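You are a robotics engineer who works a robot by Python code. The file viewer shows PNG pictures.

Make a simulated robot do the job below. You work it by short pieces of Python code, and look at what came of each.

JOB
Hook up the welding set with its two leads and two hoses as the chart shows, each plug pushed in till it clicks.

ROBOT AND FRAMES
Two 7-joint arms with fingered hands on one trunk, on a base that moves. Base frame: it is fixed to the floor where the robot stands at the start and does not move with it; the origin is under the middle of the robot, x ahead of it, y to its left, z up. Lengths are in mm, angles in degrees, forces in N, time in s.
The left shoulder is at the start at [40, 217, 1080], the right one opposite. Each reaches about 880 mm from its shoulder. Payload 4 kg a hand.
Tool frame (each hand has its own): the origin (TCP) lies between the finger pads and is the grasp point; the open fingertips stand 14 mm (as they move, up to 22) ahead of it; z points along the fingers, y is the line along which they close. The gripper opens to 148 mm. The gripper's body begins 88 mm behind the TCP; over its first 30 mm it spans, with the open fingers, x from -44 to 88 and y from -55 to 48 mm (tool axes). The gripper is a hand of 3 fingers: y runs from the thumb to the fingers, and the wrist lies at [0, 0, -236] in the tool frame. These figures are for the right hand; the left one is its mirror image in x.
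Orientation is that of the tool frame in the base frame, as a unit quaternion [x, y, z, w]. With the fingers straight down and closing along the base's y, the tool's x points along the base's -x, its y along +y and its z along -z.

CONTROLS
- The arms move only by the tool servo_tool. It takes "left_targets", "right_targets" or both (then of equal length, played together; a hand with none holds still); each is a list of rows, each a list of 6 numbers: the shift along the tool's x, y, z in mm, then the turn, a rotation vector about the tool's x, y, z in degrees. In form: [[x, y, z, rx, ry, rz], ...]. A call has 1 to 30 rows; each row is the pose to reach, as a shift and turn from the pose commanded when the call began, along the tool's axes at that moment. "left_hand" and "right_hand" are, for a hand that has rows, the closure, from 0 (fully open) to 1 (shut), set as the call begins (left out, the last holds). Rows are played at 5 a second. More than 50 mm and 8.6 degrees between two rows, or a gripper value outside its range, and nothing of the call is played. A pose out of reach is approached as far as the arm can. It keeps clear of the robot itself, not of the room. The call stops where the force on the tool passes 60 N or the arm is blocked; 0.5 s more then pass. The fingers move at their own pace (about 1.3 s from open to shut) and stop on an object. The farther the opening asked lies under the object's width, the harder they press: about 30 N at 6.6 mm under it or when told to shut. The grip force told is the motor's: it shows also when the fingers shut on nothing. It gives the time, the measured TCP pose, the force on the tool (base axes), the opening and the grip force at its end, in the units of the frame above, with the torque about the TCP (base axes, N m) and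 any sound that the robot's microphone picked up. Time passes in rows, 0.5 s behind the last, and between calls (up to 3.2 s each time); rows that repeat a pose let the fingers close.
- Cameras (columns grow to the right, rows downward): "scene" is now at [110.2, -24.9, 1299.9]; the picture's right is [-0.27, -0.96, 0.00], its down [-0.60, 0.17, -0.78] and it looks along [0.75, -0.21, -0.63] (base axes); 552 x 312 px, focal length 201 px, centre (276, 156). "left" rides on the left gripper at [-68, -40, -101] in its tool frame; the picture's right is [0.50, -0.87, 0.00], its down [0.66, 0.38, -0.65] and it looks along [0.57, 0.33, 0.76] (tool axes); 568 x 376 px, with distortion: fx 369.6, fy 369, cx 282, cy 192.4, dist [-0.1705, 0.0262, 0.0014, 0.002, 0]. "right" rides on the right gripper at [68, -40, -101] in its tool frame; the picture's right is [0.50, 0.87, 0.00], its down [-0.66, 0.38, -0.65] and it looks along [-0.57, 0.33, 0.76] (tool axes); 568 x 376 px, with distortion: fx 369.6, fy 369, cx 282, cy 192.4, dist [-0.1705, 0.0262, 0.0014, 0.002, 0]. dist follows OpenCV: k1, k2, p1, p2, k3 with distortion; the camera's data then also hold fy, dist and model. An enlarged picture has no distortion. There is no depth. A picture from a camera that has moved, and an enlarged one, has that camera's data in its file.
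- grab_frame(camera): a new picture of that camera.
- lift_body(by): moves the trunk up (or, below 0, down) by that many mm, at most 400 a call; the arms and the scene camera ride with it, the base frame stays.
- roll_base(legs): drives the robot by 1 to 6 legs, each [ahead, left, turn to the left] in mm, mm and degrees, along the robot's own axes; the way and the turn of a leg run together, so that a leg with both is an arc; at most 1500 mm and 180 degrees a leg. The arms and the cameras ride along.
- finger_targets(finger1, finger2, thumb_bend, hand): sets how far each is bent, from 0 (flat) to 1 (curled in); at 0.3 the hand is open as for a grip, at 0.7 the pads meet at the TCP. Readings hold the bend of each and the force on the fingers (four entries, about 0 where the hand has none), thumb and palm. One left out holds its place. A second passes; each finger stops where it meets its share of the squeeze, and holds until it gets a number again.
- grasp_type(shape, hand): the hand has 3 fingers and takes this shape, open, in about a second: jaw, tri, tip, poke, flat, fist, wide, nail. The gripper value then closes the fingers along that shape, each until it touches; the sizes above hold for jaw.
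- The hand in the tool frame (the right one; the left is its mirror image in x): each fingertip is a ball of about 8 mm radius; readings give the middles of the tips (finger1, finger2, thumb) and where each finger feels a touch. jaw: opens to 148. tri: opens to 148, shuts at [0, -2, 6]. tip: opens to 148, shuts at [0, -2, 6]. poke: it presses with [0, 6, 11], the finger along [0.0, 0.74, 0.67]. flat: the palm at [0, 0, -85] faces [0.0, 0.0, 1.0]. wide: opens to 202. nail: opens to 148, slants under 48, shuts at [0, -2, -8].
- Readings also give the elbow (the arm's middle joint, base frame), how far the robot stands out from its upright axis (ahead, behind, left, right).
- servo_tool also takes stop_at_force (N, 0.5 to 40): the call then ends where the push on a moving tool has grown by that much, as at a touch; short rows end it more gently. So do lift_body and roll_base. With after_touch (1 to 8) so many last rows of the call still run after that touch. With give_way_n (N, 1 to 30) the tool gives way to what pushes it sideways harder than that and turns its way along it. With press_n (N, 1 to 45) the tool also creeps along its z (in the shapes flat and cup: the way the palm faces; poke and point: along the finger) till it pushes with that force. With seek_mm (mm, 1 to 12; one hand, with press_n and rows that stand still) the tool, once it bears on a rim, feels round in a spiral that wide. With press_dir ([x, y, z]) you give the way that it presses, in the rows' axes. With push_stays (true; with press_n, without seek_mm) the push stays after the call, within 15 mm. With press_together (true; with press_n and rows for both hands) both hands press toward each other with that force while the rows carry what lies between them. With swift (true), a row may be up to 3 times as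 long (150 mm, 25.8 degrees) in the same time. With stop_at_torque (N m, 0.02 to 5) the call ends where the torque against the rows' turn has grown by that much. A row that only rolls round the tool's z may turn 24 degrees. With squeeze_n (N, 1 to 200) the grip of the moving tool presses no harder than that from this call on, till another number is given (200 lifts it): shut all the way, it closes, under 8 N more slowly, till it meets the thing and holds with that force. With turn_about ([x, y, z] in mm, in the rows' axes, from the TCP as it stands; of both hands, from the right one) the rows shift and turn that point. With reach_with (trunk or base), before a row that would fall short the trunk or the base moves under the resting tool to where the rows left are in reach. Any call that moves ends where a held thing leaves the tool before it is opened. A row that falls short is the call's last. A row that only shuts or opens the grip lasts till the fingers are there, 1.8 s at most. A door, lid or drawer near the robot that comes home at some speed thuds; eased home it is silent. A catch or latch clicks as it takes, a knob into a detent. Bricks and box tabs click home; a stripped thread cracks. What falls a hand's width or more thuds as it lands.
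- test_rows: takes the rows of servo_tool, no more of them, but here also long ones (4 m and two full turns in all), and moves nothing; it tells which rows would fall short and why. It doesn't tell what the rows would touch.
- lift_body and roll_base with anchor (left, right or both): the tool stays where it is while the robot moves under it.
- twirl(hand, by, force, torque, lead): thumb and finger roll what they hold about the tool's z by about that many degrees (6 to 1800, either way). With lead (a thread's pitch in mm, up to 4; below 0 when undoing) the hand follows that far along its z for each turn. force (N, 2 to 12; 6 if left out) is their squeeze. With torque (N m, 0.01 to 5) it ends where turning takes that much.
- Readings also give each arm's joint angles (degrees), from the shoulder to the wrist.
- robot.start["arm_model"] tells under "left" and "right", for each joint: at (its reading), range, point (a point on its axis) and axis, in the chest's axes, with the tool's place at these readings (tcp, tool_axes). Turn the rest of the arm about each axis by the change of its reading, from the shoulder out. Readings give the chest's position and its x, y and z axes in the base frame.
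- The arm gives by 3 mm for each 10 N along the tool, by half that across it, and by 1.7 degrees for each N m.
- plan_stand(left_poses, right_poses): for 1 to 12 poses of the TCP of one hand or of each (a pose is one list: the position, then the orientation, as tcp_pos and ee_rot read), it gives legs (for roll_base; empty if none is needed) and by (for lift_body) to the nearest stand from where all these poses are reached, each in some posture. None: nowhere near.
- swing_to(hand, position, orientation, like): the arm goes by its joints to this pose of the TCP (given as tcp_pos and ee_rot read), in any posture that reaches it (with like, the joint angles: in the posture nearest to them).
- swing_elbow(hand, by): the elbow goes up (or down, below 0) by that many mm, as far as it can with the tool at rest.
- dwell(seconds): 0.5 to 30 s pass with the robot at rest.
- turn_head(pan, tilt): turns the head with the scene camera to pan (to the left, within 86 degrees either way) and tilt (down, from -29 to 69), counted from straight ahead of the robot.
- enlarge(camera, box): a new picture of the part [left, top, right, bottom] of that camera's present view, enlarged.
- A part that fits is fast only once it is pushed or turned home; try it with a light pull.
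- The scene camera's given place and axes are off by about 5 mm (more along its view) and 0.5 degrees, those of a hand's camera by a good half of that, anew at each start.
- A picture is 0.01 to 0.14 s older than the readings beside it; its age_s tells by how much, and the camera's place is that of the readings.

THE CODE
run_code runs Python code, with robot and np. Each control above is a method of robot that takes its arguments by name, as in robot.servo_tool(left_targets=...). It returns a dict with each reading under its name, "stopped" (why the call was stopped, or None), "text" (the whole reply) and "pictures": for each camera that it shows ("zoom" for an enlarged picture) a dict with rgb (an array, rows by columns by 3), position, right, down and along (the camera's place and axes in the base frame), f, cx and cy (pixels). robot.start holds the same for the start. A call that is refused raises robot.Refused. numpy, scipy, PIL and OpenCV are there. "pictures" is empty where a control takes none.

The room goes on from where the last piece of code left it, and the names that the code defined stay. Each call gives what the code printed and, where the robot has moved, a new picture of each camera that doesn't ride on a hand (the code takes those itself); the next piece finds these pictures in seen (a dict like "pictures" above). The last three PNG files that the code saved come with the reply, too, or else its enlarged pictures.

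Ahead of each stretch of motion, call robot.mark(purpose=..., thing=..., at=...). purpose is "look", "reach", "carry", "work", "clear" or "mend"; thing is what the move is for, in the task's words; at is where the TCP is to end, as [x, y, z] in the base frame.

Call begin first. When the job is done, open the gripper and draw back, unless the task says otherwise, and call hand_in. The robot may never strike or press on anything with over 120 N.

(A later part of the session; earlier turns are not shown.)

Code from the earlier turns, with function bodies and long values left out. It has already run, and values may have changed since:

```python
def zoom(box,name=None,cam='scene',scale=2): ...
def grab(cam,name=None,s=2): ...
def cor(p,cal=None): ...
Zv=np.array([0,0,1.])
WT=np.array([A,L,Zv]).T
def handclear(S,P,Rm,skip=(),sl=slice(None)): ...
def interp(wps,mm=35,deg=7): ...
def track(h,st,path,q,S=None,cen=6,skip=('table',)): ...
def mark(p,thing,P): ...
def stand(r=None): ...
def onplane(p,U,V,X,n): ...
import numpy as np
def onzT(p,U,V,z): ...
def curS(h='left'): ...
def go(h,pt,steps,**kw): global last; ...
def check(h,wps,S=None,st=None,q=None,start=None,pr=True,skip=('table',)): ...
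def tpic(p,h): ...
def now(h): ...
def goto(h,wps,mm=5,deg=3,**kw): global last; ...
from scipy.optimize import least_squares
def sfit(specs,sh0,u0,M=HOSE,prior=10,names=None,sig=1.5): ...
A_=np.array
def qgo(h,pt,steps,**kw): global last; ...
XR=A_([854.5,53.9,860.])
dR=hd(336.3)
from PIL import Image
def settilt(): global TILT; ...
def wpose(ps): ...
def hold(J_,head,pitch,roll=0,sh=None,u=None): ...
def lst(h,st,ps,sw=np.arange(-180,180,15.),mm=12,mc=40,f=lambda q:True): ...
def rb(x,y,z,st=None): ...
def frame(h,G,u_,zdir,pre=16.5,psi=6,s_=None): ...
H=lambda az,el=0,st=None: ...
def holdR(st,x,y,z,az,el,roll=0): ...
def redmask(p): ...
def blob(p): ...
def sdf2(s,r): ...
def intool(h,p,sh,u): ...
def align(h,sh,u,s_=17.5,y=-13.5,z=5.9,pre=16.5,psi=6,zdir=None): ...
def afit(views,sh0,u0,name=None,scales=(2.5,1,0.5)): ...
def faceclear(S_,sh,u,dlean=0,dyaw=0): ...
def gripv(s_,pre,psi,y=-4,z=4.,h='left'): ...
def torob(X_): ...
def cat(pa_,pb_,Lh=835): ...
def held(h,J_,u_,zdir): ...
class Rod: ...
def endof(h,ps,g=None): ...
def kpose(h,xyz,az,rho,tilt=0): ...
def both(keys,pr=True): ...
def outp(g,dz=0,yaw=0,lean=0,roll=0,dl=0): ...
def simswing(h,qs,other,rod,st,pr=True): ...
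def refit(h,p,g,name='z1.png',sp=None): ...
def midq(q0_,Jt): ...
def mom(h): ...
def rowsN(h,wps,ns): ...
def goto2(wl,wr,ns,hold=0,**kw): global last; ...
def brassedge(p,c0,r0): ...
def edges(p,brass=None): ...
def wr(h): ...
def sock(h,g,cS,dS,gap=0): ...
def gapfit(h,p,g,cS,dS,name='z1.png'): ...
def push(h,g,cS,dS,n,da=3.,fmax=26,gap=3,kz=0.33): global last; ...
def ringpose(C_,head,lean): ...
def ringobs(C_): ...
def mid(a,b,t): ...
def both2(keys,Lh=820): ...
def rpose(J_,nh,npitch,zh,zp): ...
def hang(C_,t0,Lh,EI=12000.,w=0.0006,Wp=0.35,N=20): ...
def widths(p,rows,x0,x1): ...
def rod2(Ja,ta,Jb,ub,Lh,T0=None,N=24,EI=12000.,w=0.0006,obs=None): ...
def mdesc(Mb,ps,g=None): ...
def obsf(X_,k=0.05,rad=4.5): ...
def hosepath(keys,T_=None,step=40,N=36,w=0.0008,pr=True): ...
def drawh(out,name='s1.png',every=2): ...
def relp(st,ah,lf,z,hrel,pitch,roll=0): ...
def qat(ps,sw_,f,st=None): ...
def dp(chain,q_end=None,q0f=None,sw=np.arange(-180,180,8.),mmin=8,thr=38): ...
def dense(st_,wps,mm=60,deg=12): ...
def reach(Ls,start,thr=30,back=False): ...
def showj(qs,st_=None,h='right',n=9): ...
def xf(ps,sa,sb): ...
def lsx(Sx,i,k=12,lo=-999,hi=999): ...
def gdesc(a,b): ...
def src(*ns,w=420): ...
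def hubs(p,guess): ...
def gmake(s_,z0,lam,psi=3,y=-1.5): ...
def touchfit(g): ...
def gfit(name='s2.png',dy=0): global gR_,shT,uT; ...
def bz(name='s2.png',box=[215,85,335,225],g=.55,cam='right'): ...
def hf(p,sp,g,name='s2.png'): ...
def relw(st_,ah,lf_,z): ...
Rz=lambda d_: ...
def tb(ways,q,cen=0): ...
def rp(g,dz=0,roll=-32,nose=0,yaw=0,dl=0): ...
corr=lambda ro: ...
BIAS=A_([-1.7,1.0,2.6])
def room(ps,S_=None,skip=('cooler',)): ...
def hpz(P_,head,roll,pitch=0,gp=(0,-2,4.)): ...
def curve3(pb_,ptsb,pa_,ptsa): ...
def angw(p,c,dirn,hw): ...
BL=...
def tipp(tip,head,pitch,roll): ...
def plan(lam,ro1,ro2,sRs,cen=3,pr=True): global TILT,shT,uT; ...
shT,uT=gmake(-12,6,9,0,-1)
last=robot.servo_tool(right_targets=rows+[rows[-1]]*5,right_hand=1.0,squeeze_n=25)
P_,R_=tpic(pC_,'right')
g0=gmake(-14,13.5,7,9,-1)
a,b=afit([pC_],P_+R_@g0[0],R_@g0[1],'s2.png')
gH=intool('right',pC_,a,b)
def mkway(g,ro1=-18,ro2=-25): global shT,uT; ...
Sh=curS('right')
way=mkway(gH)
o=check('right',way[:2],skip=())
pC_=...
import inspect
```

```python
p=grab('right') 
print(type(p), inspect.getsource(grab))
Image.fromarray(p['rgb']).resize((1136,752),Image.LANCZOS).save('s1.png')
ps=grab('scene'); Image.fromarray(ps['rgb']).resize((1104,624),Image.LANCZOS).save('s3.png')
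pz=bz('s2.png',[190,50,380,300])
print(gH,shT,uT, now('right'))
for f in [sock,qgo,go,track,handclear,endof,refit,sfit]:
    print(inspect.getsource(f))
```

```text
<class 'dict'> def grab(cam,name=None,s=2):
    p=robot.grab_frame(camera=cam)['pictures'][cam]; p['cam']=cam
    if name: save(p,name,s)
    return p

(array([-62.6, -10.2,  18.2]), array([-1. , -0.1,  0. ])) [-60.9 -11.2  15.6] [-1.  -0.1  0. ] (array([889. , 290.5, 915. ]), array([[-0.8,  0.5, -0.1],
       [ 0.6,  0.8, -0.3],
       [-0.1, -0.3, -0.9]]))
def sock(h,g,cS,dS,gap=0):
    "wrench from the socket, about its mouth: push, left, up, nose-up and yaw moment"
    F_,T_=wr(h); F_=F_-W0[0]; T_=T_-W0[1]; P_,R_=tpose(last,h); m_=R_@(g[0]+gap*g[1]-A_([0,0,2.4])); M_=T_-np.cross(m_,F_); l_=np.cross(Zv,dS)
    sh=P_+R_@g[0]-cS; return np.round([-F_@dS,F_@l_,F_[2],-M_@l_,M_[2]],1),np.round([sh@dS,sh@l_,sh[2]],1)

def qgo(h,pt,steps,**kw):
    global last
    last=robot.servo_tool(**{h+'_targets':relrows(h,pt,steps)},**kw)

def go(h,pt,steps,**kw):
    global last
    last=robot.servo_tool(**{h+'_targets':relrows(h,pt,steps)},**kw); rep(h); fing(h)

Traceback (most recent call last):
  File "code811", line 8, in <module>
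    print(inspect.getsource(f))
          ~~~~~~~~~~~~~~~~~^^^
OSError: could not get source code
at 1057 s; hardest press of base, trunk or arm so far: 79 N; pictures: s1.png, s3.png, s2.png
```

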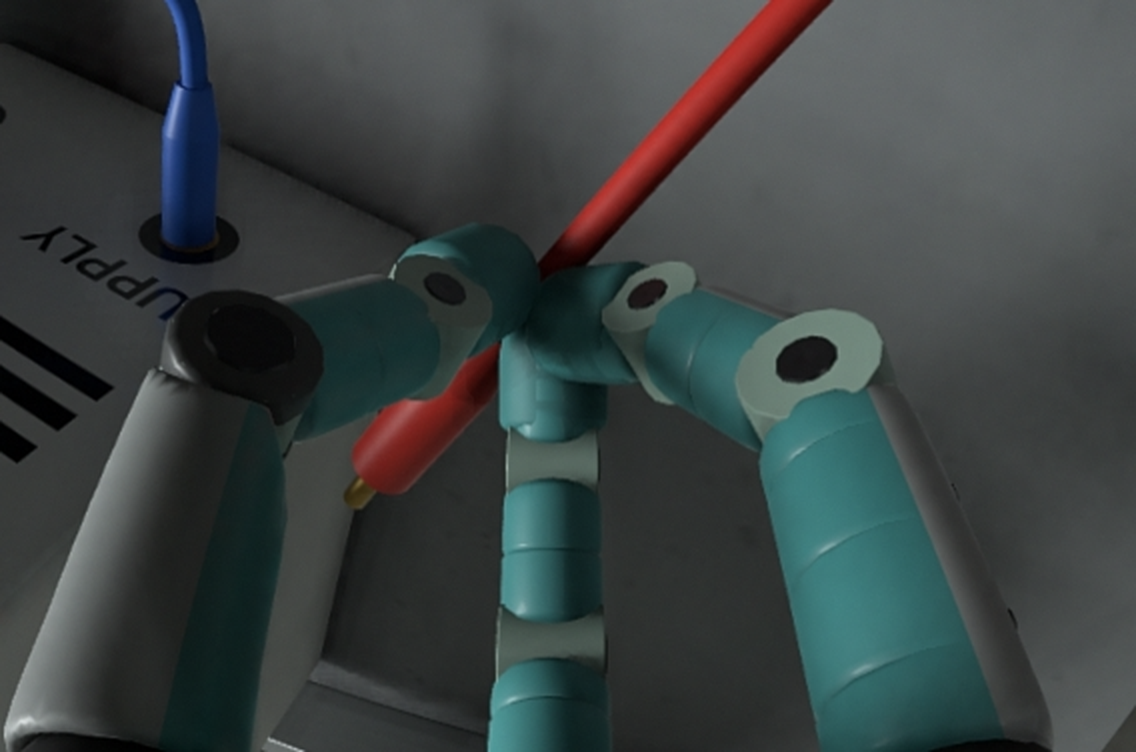

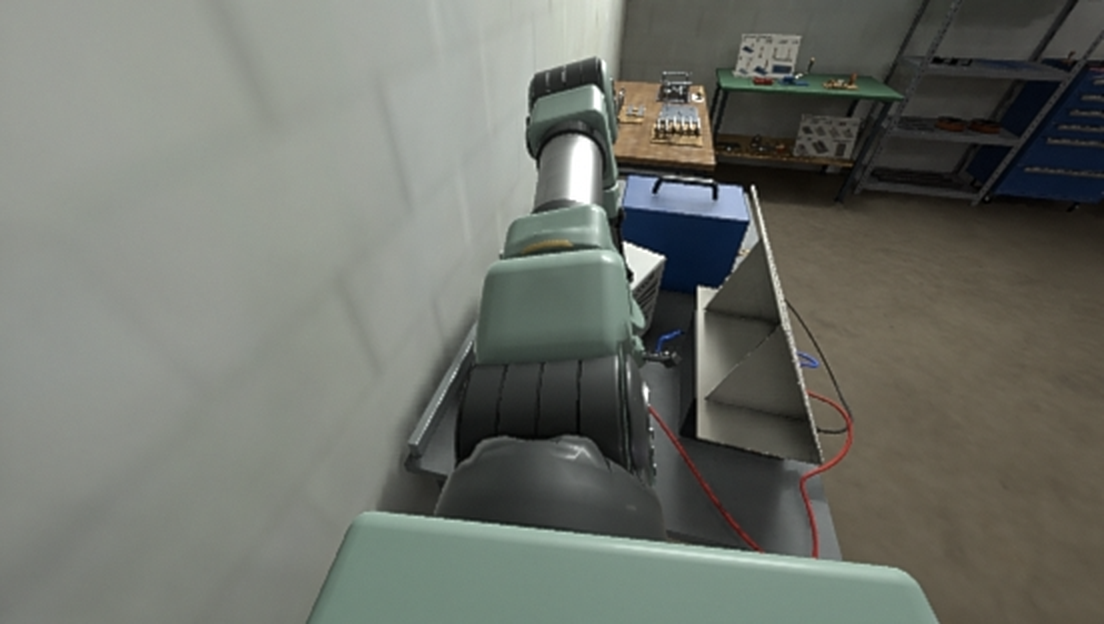

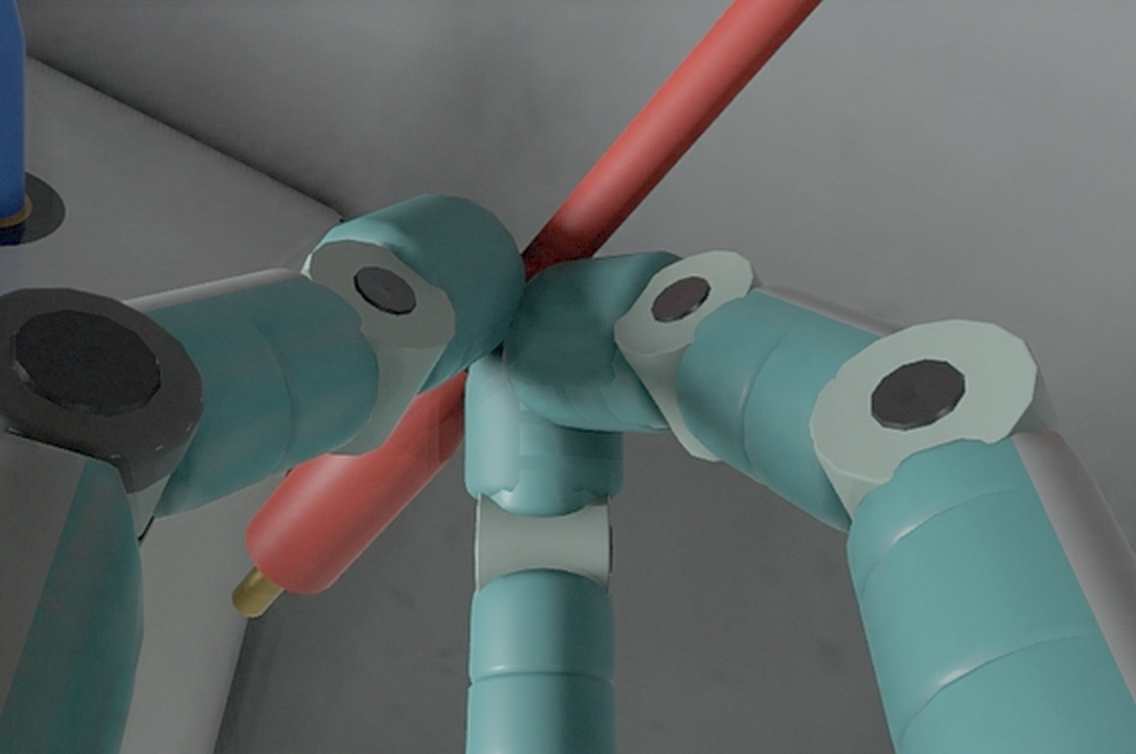

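```python
settilt()
p=bz('s2.png',[198,170,278,262]); BR=True
P_,R_=tpic(p,'right'); a_,b_=afit([p],P_+R_@gH[0],R_@gH[1],'z1.png'); g1=intool('right',p,a_,b_); print(g1)
for ro in (-25,-30):
    way=mkway(gH,-18,ro)
    print(ro,[room(w,Sh) for w in way[1:]])
    o=check('right',way[2:],S=Sh,skip=('table',))
print([ (np.round(w[0]),) for w in way])
```

```text
afit inliers 159 rms 0.37
sh [932.4 244.3 907.3] (319.1, 5.8) J [896.3 275.6 902.5] | tool: s -13.7 y -1.8 z 15.3 yaw 7.8 prelean -0.0
(array([-61.1, -10.2,  15.3]), array([-1. , -0.1, -0. ]))
-25 ['81ribL32/face71', '55torch16/face24', '31torch16/face16', '20torch4/face24', '16torch4/face25', '13torch4/face27', '19torch4/face20']
check {'err': 0.3, 'arm': (44.0, 'cooler', 12, 16), 'hand': (12.8, 'torch', 4, 20), 'marg': 3} [  15.   87. -144.   68.  -71.  -27.  122.] sw -136
-30 ['81ribL32/face71', '55torch16/face24', '33torch16/face12', '22torch4/face22', '18torch4/face24', '14torch4/face27', '20torch4/face20']
check {'err': 0.3, 'arm': (33.0, 'cooler', 12, 16), 'hand': (11.8, 'cooler', 23, 12), 'marg': 25} [ -10.   88. -112.   72.  -49.  -21.   93.] sw -143
[(array([948., 316., 882.]),), (array([888., 290., 916.]),), (array([832., 211., 923.]),), (array([805., 142., 908.]),), (array([792., 112., 875.]),), (array([793., 103., 871.]),), (array([795.,  90., 871.]),), (array([801.,  87., 871.]),)]
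at 1057 s; hardest press of base, trunk or arm so far: 79 N; pictures: s2.png, z1.png
```

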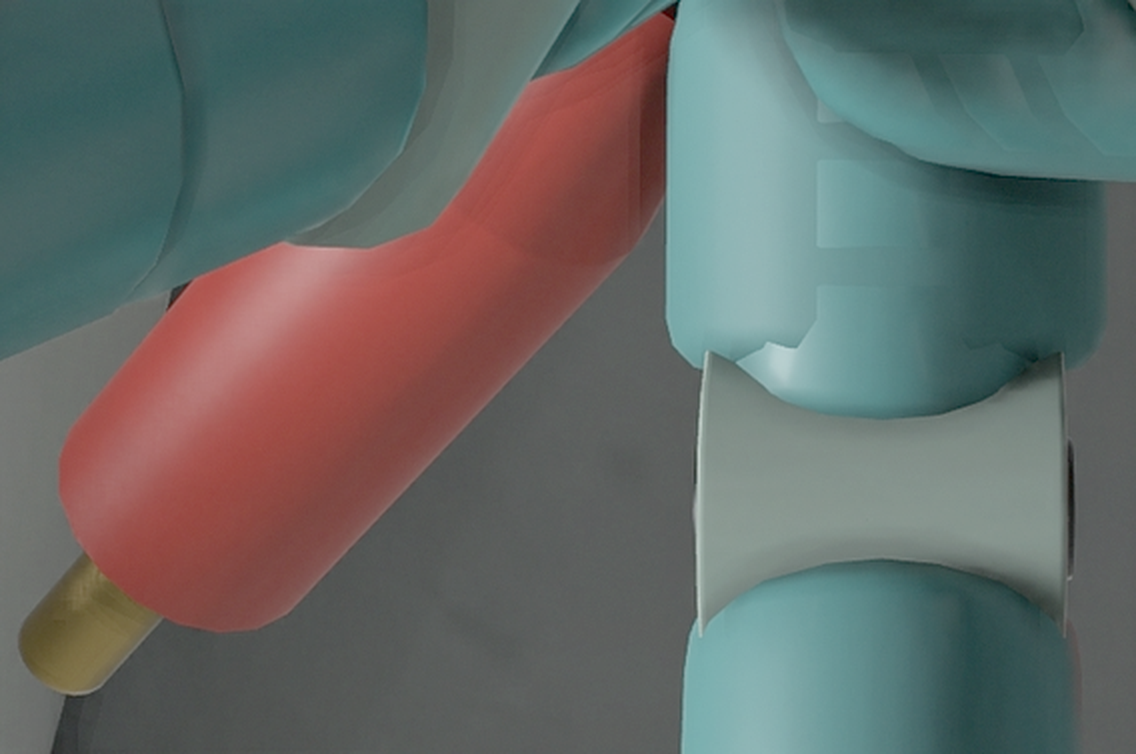

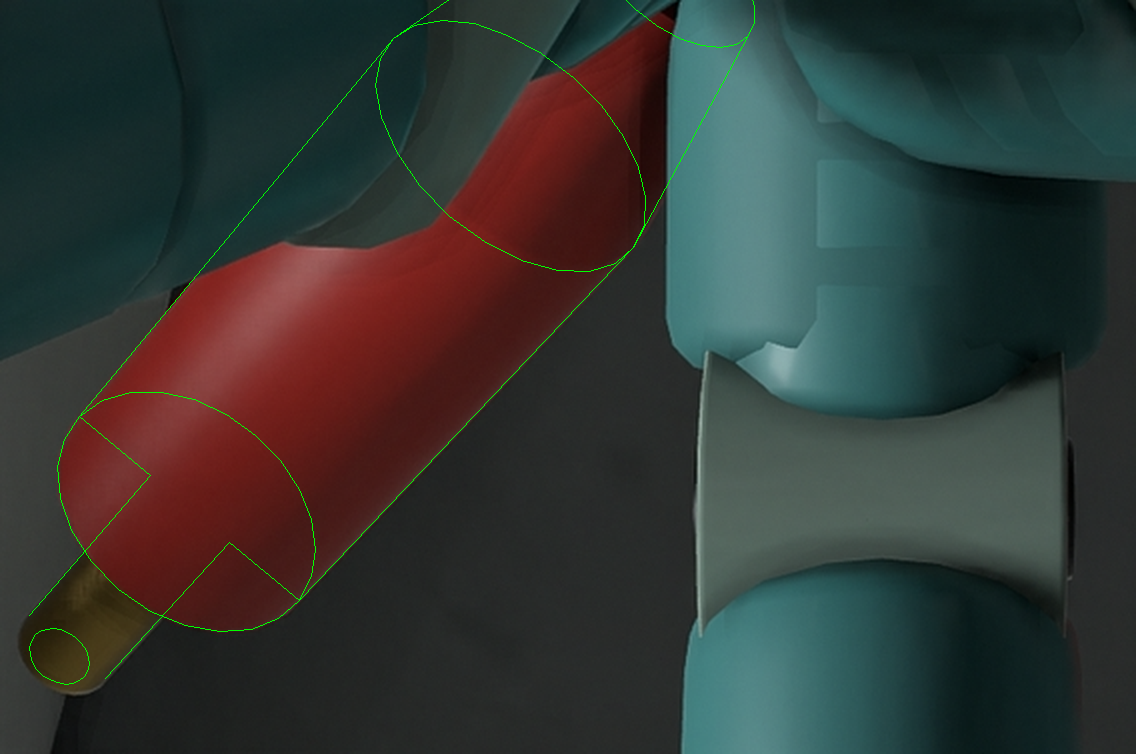

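```python
gH=g1
way=mkway(gH,-20,-29)
print([room(w,Sh) for w in way[1:]]); o=check('right',way[2:],S=Sh)
if o['ok']:
    mark('carry','red hose plug to COOLER RETURN',way[3][0])
    goto('right',[way[2]],mm=5,deg=3,stop_at_force=5)
    print(last['stopped'],wr('right'))
    p=grab('right','s1.png'); ps=grab('scene','s3.png')
```

```text
['89ribL32/face69', '57torch16/face18', '34torch16/face8', '24torch4/face18', '20torch4/face20', '17torch4/face22', '23torch4/face15']
check {'err': 0.3, 'arm': (29.0, 'cooler', 12, 16), 'hand': (8.4, 'cooler', 23, 12), 'marg': 10} [  13.   88. -136.   71.  -58.  -19.  102.] sw -142
right stop None t 1061.4 P [832.1 209.2 919.4] F [-0.1  0.9 -1. ] T [ 0. -0. -0.] q [  -1.  106. -108.  102.  -12.  -10.   70.] sw -160 elbow [ 979.  328. 1400.] 
  >> right joints allow a turn about the tool's z of: [200.0, -310.0]
  >> hardest press of base, trunk or arm so far: 79 N
  >> stops so far: 2
right tips [[1.0, 3.7, 3.1], [-5.9, 5.0, 6.9], [0.2, -12.0, 7.0]] bend [0.73, 0.7, 0.7] ff [0.0, 0.1, 0.1, 0.0, 0.1, 0.1] w 0.0 gf 11.6
None (array([-0.1,  0.9, -1. ]), array([ 22.2,  -3. , -20. ]))
at 1061 s; hardest press of base, trunk or arm so far: 79 N; pictures: scene, s1.png, s3.png
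```

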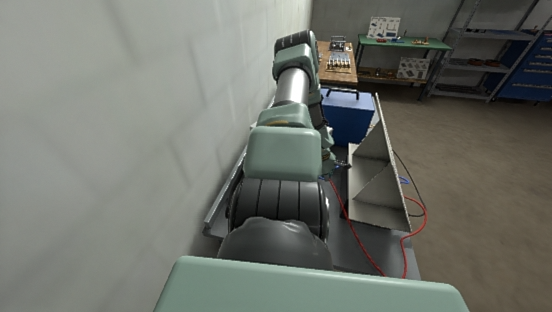

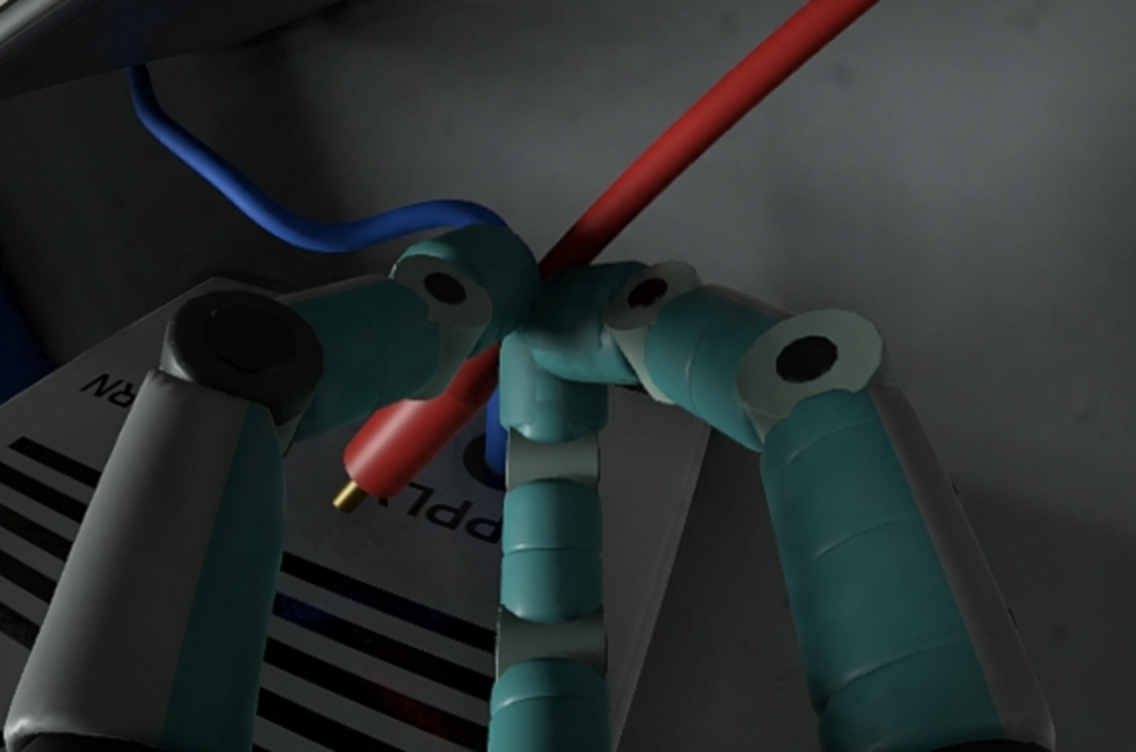

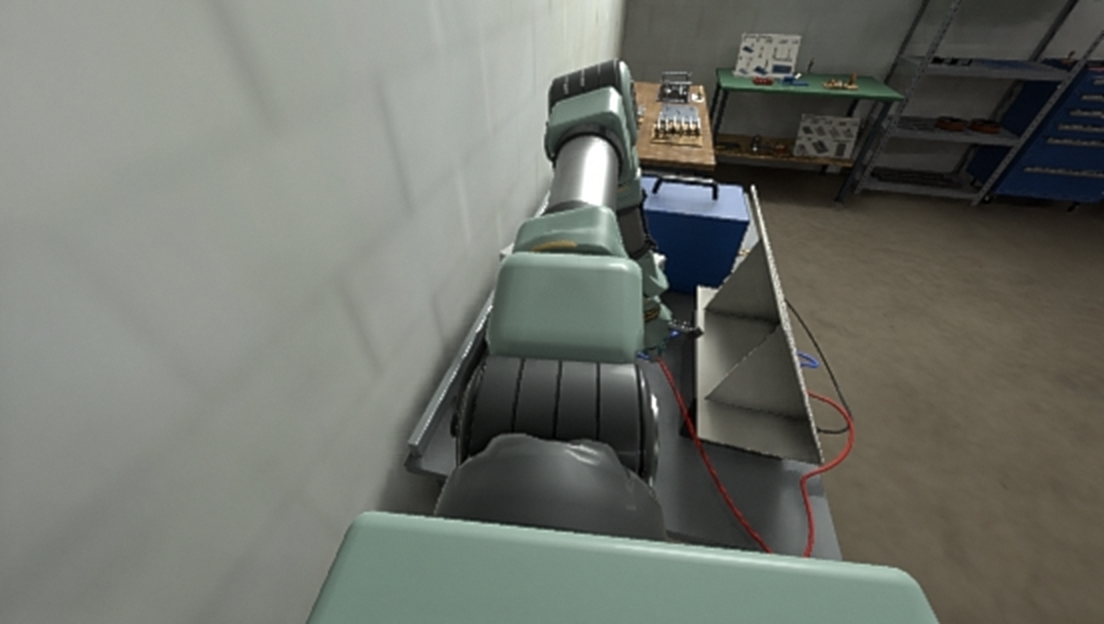

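```python
pz=zoom([320,170,450,290],'s3.png','scene')
for xy,z in [((770,550),805),((740,510),805),((710,460),830),((808,552),805),((810,520),805),((803,485),805),((822,468),810),((850,435),835),((838,408),855),((808,397),862)]:
    print(xy,np.round(onzT(ps,*xy,z)))
p=bz('s2.png',[165,180,255,270]); BR=True
P_,R_=tpic(p,'right'); a_,b_=afit([p],P_+R_@gH[0],R_@gH[1],'z1.png'); g1=intool('right',p,a_,b_); print(g1)
```

```text
(770, 550) [610. 499. 805.]
(740, 510) [652. 444. 805.]
(710, 460) [706. 374. 830.]
(808, 552) [550. 488. 805.]
(810, 520) [536. 433. 805.]
(803, 485) [534. 369. 805.]
(822, 468) [495. 328. 810.]
(850, 435) [439. 258. 835.]
(838, 408) [458. 213. 855.]
(808, 397) [515. 204. 862.]
afit inliers 121 rms 0.41
sh [865.2 150.3 911.7] (303.7, 9.7) J [838.9 189.6 903.7] | tool: s -17.1 y 0.8 z 21.0 yaw 10.8 prelean -4.9
(array([-63.7, -11.4,  15.4]), array([-1. , -0.2, -0.1]))
at 1061 s; hardest press of base, trunk or arm so far: 79 N; pictures: s3.png, s2.png, z1.png
```

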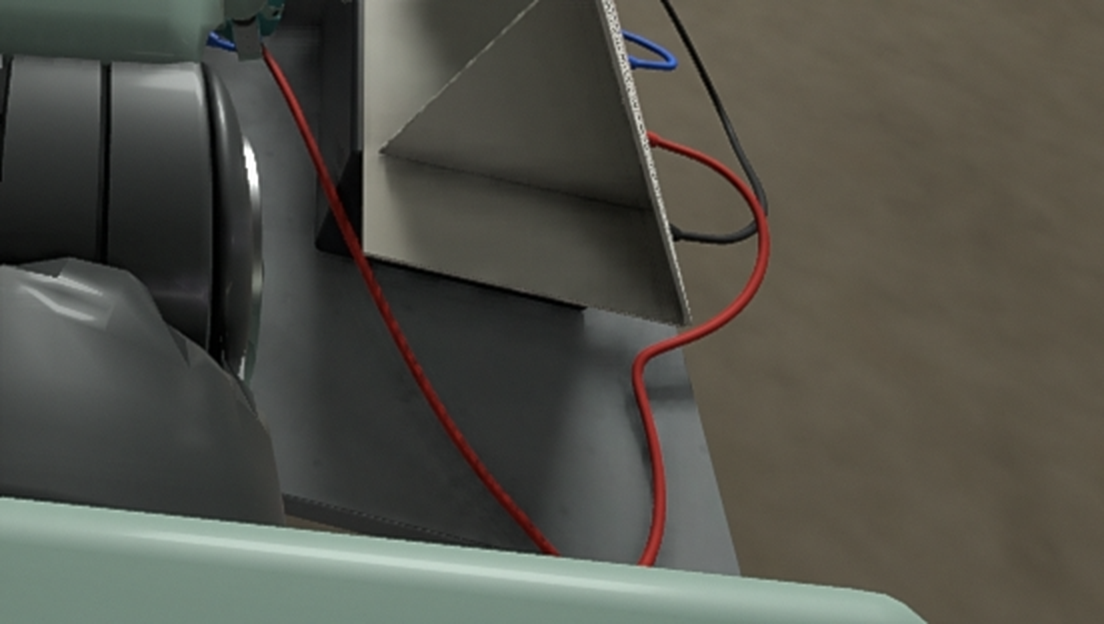

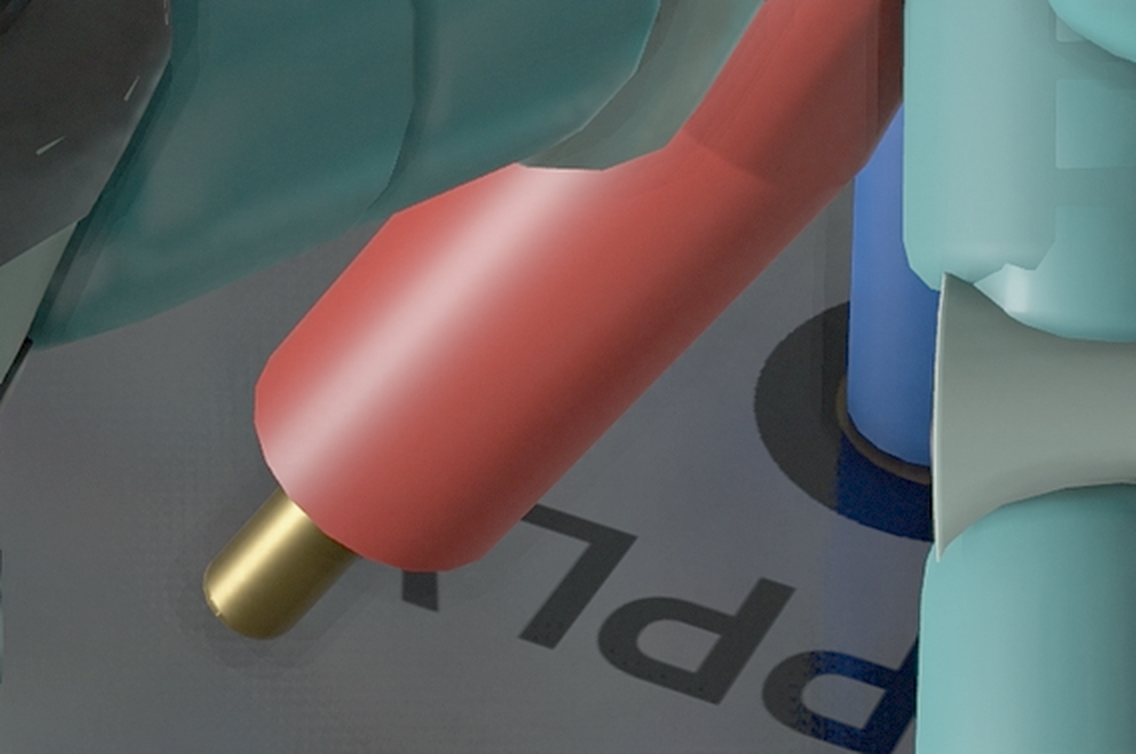

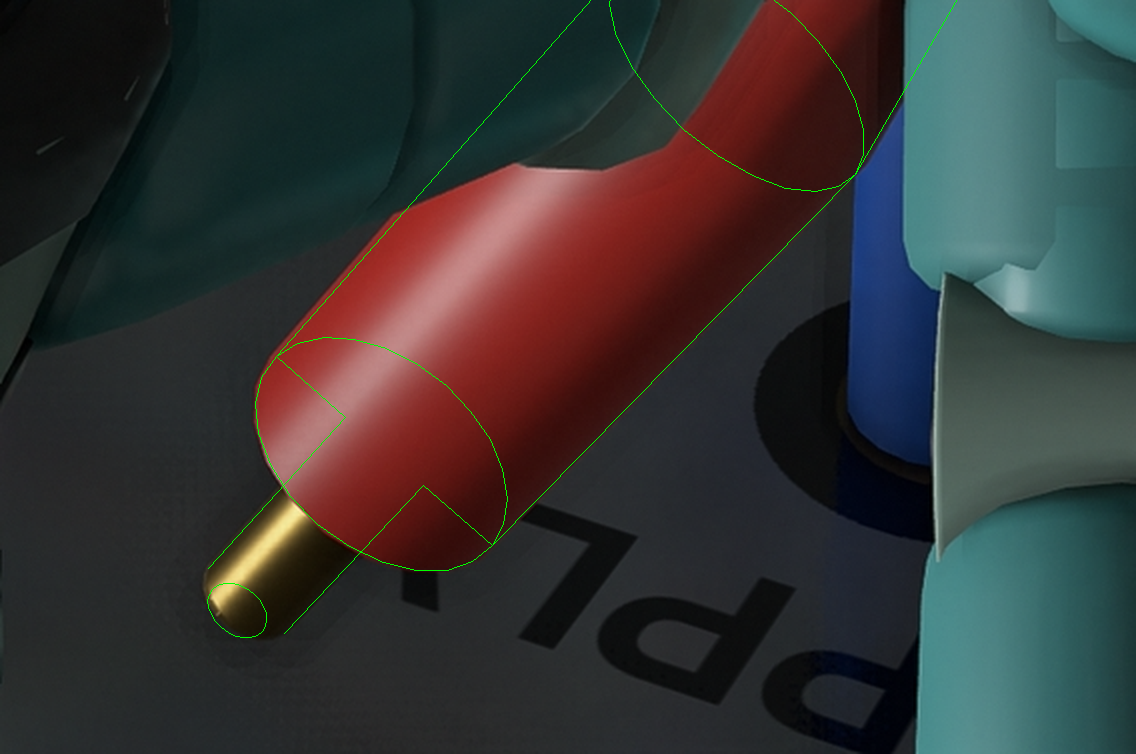

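```python
import linecache
sp=dict(body=[(394,214),(330,287),(268,358),(255,392),(255,425),(268,462),(382,566),(415,572),(452,569),(483,556),(560,479),(700,337),(845,187),(866,163),(900,107)],
 pin=[(275,499),(215,562),(204,588),(211,614),(235,634),(265,639),(288,629),(350,562)])
g1=hf(p,sp,gH,'z1.png'); print(g1)
for ro in (-22,-25,-28):
    way=mkway(g1,-20,ro)
    print(ro,[room(w,Sh) for w in way[2:]])
    o=check('right',way[3:],S=Sh)
```

```text
res px [0, 1, 1, 0, 0, -1, 2, 1, -1, -1, -1, 0, -1, 0, 2, -4, -2, -1, 1, 0, -2, -1, -1] sd [0.3, 0.4, 0.4, 0.1, 0.4]
sh [863.4 152.9 914.1] (303.9, 7.2) J [836.8 192.4 908.1] | tool: s -13.5 y -1.5 z 15.8 yaw 9.8 prelean -2.7
(array([-60.6, -11.9,  12.9]), array([-1. , -0.2, -0. ]))
-22 ['58torch16/face14', '32torch16/face9', '23torch4/face16', '19torch4/face17', '17torch4/face17', '23ribR32/face10']
check {'err': 0.3, 'arm': (35.6, 'cooler', 12, 14), 'hand': (9.4, 'cooler', 23, 5), 'marg': 3} [  15.   86. -144.   63.   71.   26.  -48.] sw -137
-25 ['58torch16/face14', '34torch16/face7', '24torch4/face14', '21torch4/face16', '18torch4/face17', '24torch4/face10']
check {'err': 0.3, 'arm': (31.2, 'cooler', 12, 10), 'hand': (7.1, 'cooler', 23, 5), 'marg': 3} [  19.   87. -144.   66.   81.   19.  -57.] sw -141
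-28 ['58torch16/face14', '35torch16/face5', '25torch4/face13', '22torch4/face15', '18torch4/face17', '25torch4/face10']
check {'err': 0.3, 'arm': (24.8, 'cooler', 12, 8), 'hand': (4.9, 'cooler', 23, 4), 'marg': 3} [  21.   88. -143.   69.  100.   15.  -74.] sw -144
at 1061 s; hardest press of base, trunk or arm so far: 79 N; pictures: z1.png
```

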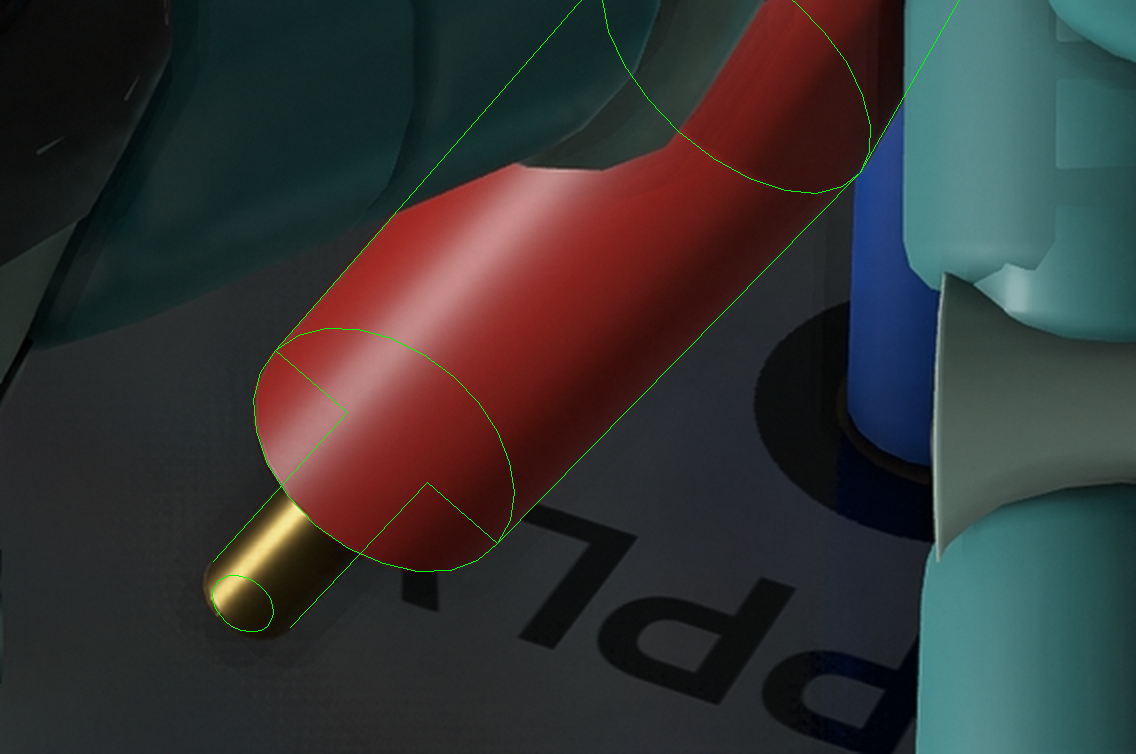

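```python
gH=g1; mkway(gH)
for ro,no in ((-25,4),(-28,4),(-31,4),(-28,2),(-33,2),(-36,0)):
    w=[hold((803,128,896),-50,7,ro),tipp(XR-8*dR+4*Zv,-38,no+1,ro),rp(16,0,ro,nose=no,yaw=-8),rp(7,0,ro,nose=no),rp(0,0,ro,nose=no)]
    print(ro,no,[room(x,Sh) for x in w]); o=check('right',w,S=Sh); print('   q6',np.round([q[5] for q in o['q']][::2]))
print(BL.round(0) if hasattr(BL,'round') else BL)
```

```text
-25 4 ['27torch17/face20', '20torch18/face23', '18torch4/face22', '15torch4/face24', '22torch4/face17']
check {'err': 0.3, 'arm': (38.0, 'cooler', 12, 10), 'hand': (15.1, 'torch', 4, 12), 'marg': 3} [  15.   86. -144.   67.  -73.  -26.  125.] sw -136
   q6 [ -9.  -7.  -4.  -5. -16. -21. -28.]
-28 4 ['28torch16/face18', '22torch4/face22', '20torch4/face21', '16torch4/face23', '22torch4/face16']
check {'err': 0.3, 'arm': (32.2, 'cooler', 12, 8), 'hand': (16.1, 'torch', 4, 12), 'marg': 7} [  14.   87. -140.   69.  -61.  -22.  109.] sw -140
   q6 [-10.  -9.  -8.  -8. -12. -16. -24.]
-31 4 ['29torch16/face15', '23torch4/face20', '21torch4/face20', '17torch4/face23', '24torch4/face16']
check {'err': 0.3, 'arm': (25.1, 'cooler', 12, 8), 'hand': (15.2, 'cooler', 23, 4), 'marg': 40} [ -19.   88. -101.   72.  -43.  -18.   85.] sw -145
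   q6 [-10. -10. -10. -11. -11. -14. -20.]
-28 2 ['28torch16/face18', '23torch4/face19', '21torch4/face18', '17torch4/face20', '24torch4/face13']
check {'err': 0.3, 'arm': (29.1, 'cooler', 12, 9), 'hand': (13.4, 'cooler', 23, 13), 'marg': 4} [  19.   87. -143.   69.  -66.  -19.  110.] sw -141
   q6 [-10.  -9.  -8.  -6.  -8. -13. -20.]
-33 2 ['30torch16/face14', '25torch4/face13', '22torch4/face16', '19torch4/face20', '25torch4/face13']
check {'err': 0.2, 'arm': (17.4, 'cooler', 12, 8), 'hand': (13.1, 'cooler', 30, 8), 'marg': 27} [-38.  89. -79.  73. -27. -15.  65.] sw -149
   q6 [-11. -12. -12. -11. -10. -12. -17.]
-36 0 ['31torch16/face11', '27torch4/face4', '24torch4/face7', '20torch4/face16', '27torch4/face10']
check {'err': 0.2, 'arm': (7.5, 'cooler', 12, 8), 'hand': (4.0, 'cooler', 30, 8), 'marg': 7} [-58.  89. -56.  75.   0. -16.  36.] sw -152
   q6 [-11. -13. -15. -14. -13. -14. -17.]
[array([899., 154., 860.]), array([854., 171., 860.]), array([835., 176., 860.]), array([822., 165., 860.]), array([817., 125., 865.]), array([810., 100., 860.]), array([791.,  70., 850.]), array([769.,  45., 840.]), array([752.,  40., 830.])]
at 1061 s; hardest press of base, trunk or arm so far: 79 N; pictures: none, as the robot has not moved
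```

```python
ro,no=-30,4
w=[hold((803,128,896),-50,7,ro),tipp(XR-8*dR+4*Zv,-38,no+1,ro),rp(16,0,ro,nose=no,yaw=-8),rp(7,0,ro,nose=no),rp(0,0,ro,nose=no)]
o=check('right',w,S=Sh)
if o['ok']:
    mark('carry','red hose plug to COOLER RETURN',w[0][0])
    goto('right',[w[0]],mm=5,deg=3,stop_at_force=5)
    print(last['stopped'],wr('right'))
    p=grab('right','s1.png'); ps=grab('scene','s3.png'); p2=bz('s2.png',[140,140,290,270])
```

```text
check {'err': 0.2, 'arm': (27.6, 'cooler', 12, 8), 'hand': (16.0, 'cooler', 23, 4), 'marg': 33} [  -9.   88. -113.   71.  -50.  -19.   93.] sw -144
right stop None t 1065.0 P [800.2 145.9 904.1] F [-0.3  2.  -0.7] T [ 0.  0. -0.] q [-16.  98. -99.  88.  -4. -10.  62.] sw -152 elbow [ 988.  320. 1348.] 
  >> right joints allow a turn about the tool's z of: [210.0, -290.0]
  >> hardest press of base, trunk or arm so far: 79 N
  >> stops so far: 2
right tips [[-0.6, 4.0, 2.0], [-5.6, 4.0, 5.9], [-0.3, -9.9, 7.6]] bend [0.73, 0.7, 0.7] ff [0.0, 0.0, 0.0, 0.0, 0.1, 0.0] w 0.0 gf 24.6
None (array([-0.3,  2. , -0.7]), array([ 41.1,   3.5, -40. ]))
at 1065 s; hardest press of base, trunk or arm so far: 79 N; pictures: scene, s1.png, s3.png, s2.png
```

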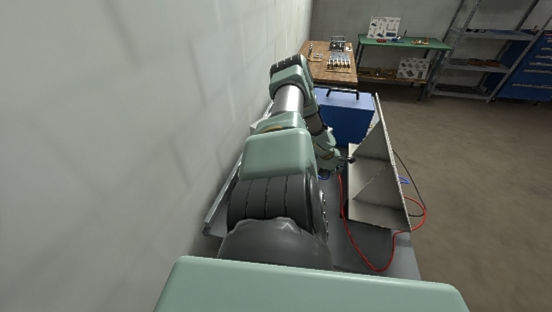

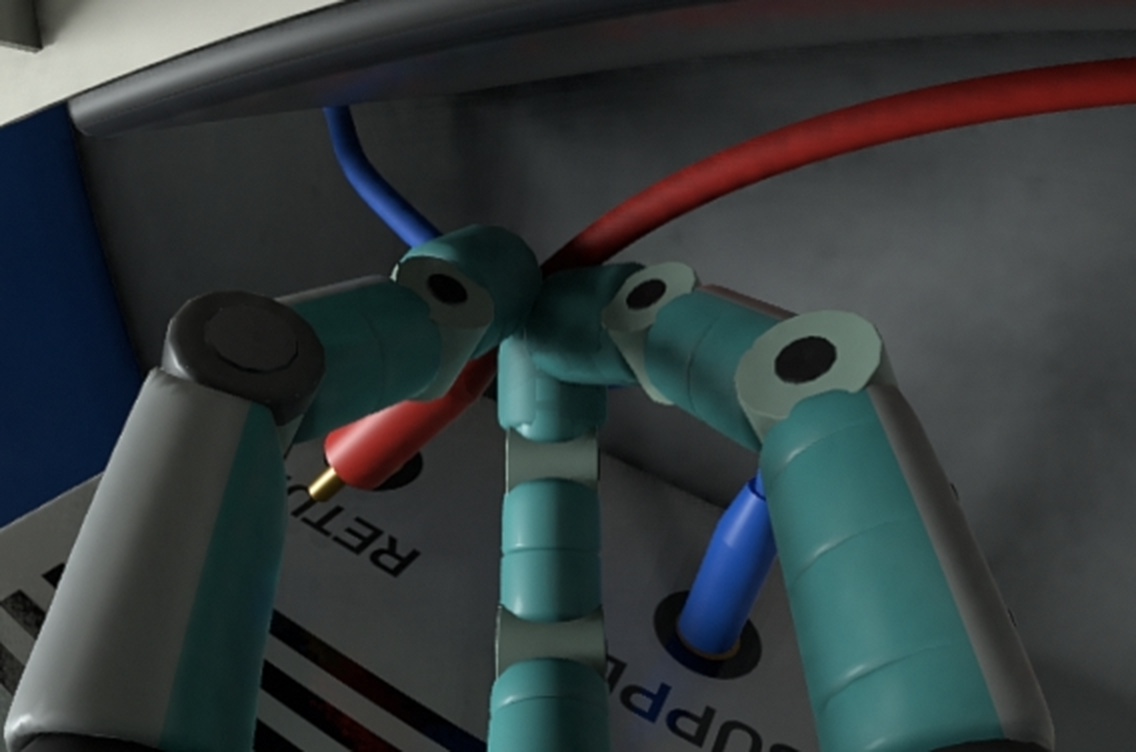

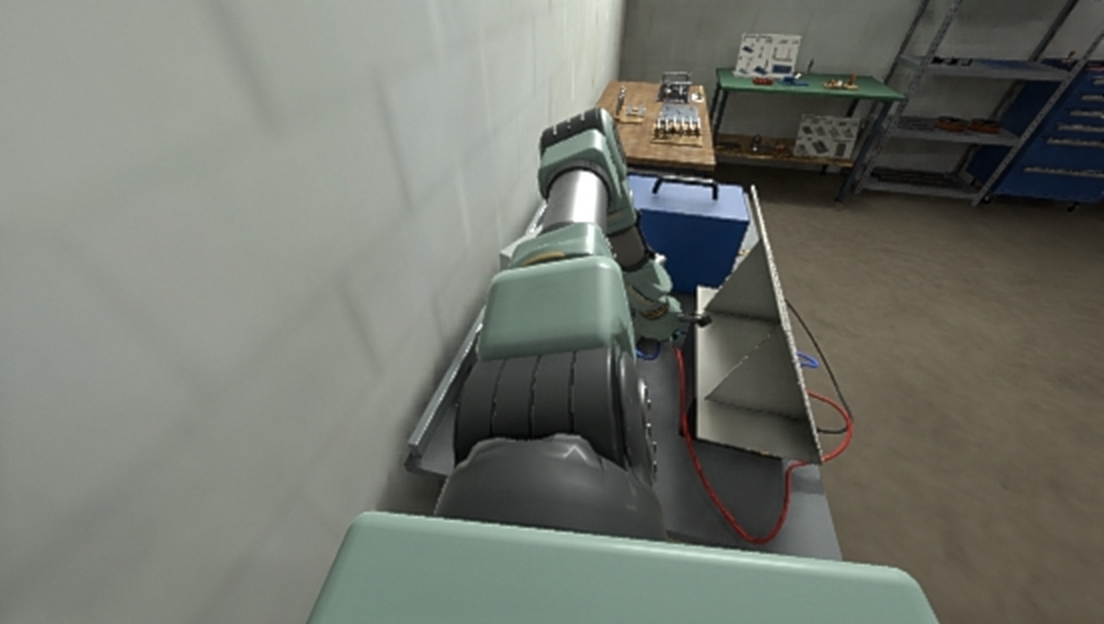

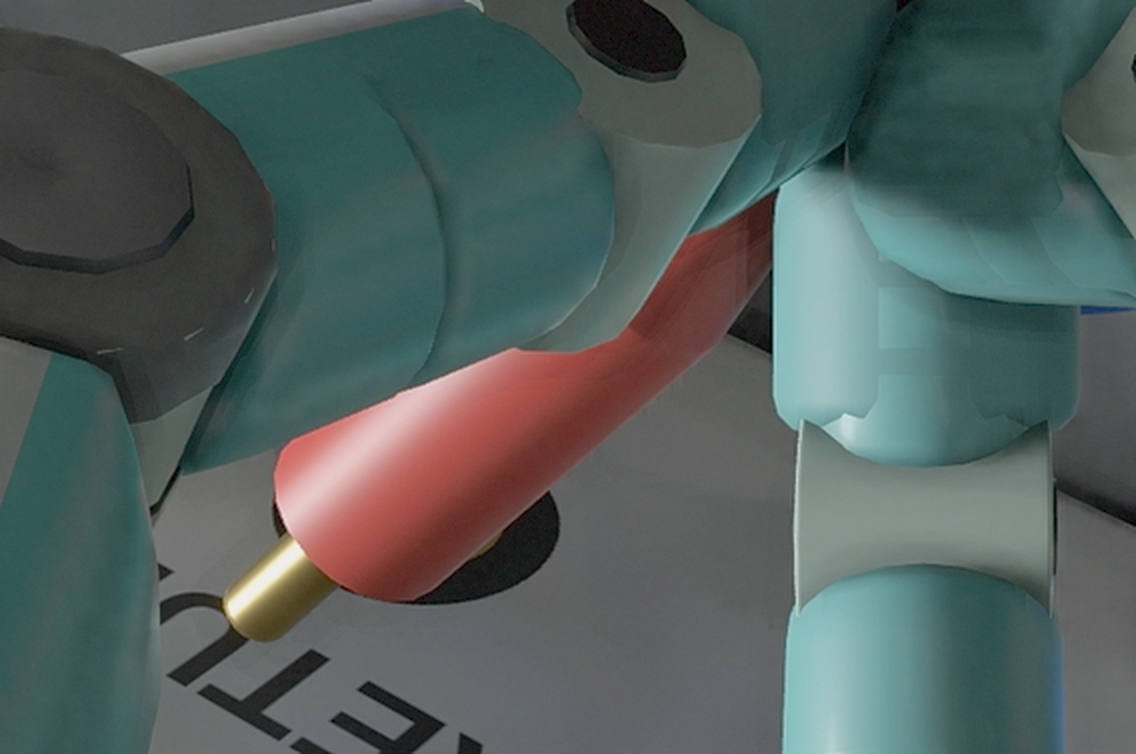

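```python
p=bz('s2.png',[150,180,255,262])
```

```text
at 1065 s; hardest press of base, trunk or arm so far: 79 N; pictures: s2.png
```

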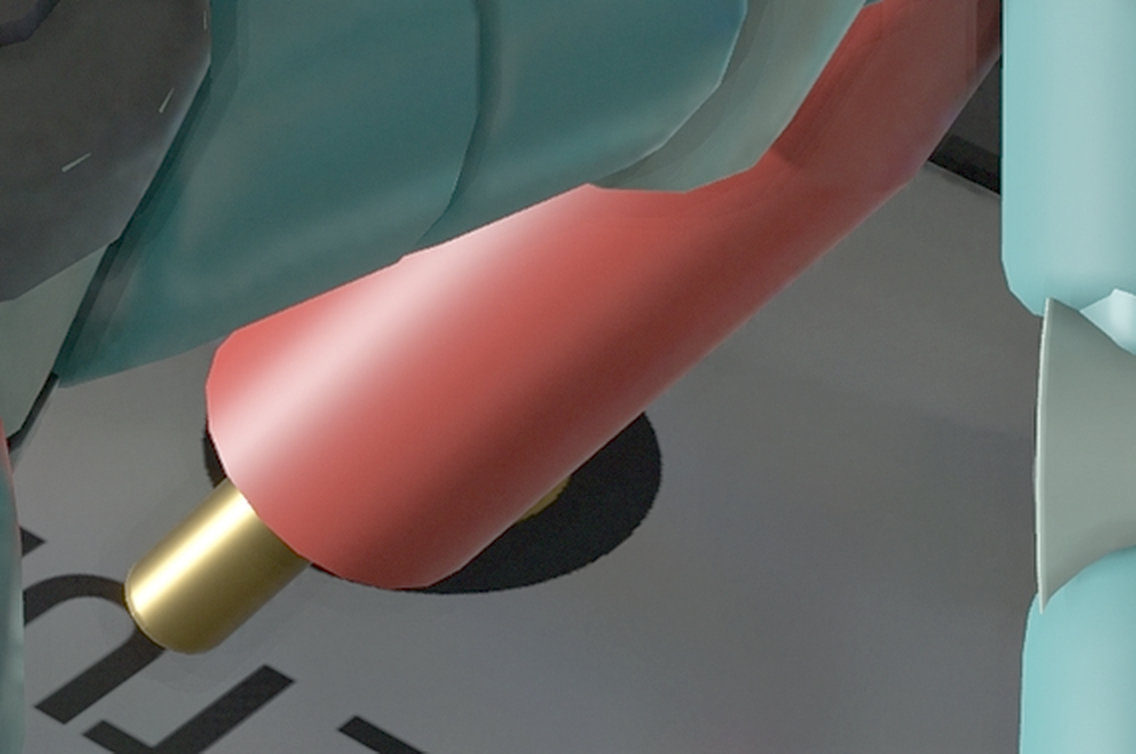

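```python
sp=dict(body=[(236,331),(218,350),(206,388),(208,425),(224,470),(345,577),(390,589),(428,585),(500,531),(640,416),(780,292),(905,184),(926,160),(990,68)],
 pin=[(222,484),(145,557),(127,580),(126,606),(142,633),(170,651),(200,652),(217,645),(300,570)])
g1=hf(p,sp,gH,'z1.png'); print(g1)
blk=[(207,425),(204,450),(210,475),(316,570),(370,587),(440,594),(500,591),(560,577),(610,554),(645,521),(660,485),(660,450),(647,417)]
Q=np.array([onplane(p,*q,XR,dR) for q in blk]); lR=np.cross(Zv,dR)
uv=np.c_[(Q-XR)@lR,(Q-XR)[:,2]]
s=least_squares(lambda v:np.linalg.norm(uv-v[:2],axis=1)-v[2],[0,0,15]); print(s.x,s.fun.round(2))
print([np.round(np.linalg.norm(onplane(p,*q,XR,dR)-XR-s.x[0]*lR-s.x[1]*Zv),1) for q in [(570,481),(555,502),(524,519)]])
print(np.round(WT.T@cor(p)['position'],1))
```

```text
res px [-1, 0, 0, 1, 1, -1, 0, 0, -1, 3, 0, -1, 1, 0, 1, -1, -1, 1, 1, 0, -2, 1, 0] sd [0.4, 0.6, 0.5, 0.1, 0.3]
sh [829.3  90.1 900.5] (305.4, 10.0) J [801.9 128.7 892.2] | tool: s -14.0 y -0.9 z 16.1 yaw 15.1 prelean -3.2
(array([-59.7, -17. ,  12.7]), array([-1. , -0.3, -0.1]))
[-1.  -2.1 15.1] [ 0.   0.  -0.   0.   0.1 -0.1 -0.1 -0.   0.1  0.1 -0.  -0.  -0. ]
[np.float64(9.2), np.float64(9.2), np.float64(9.0)]
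[ 764.7  205.5 1009.2]
at 1065 s; hardest press of base, trunk or arm so far: 79 N; pictures: z1.png
```

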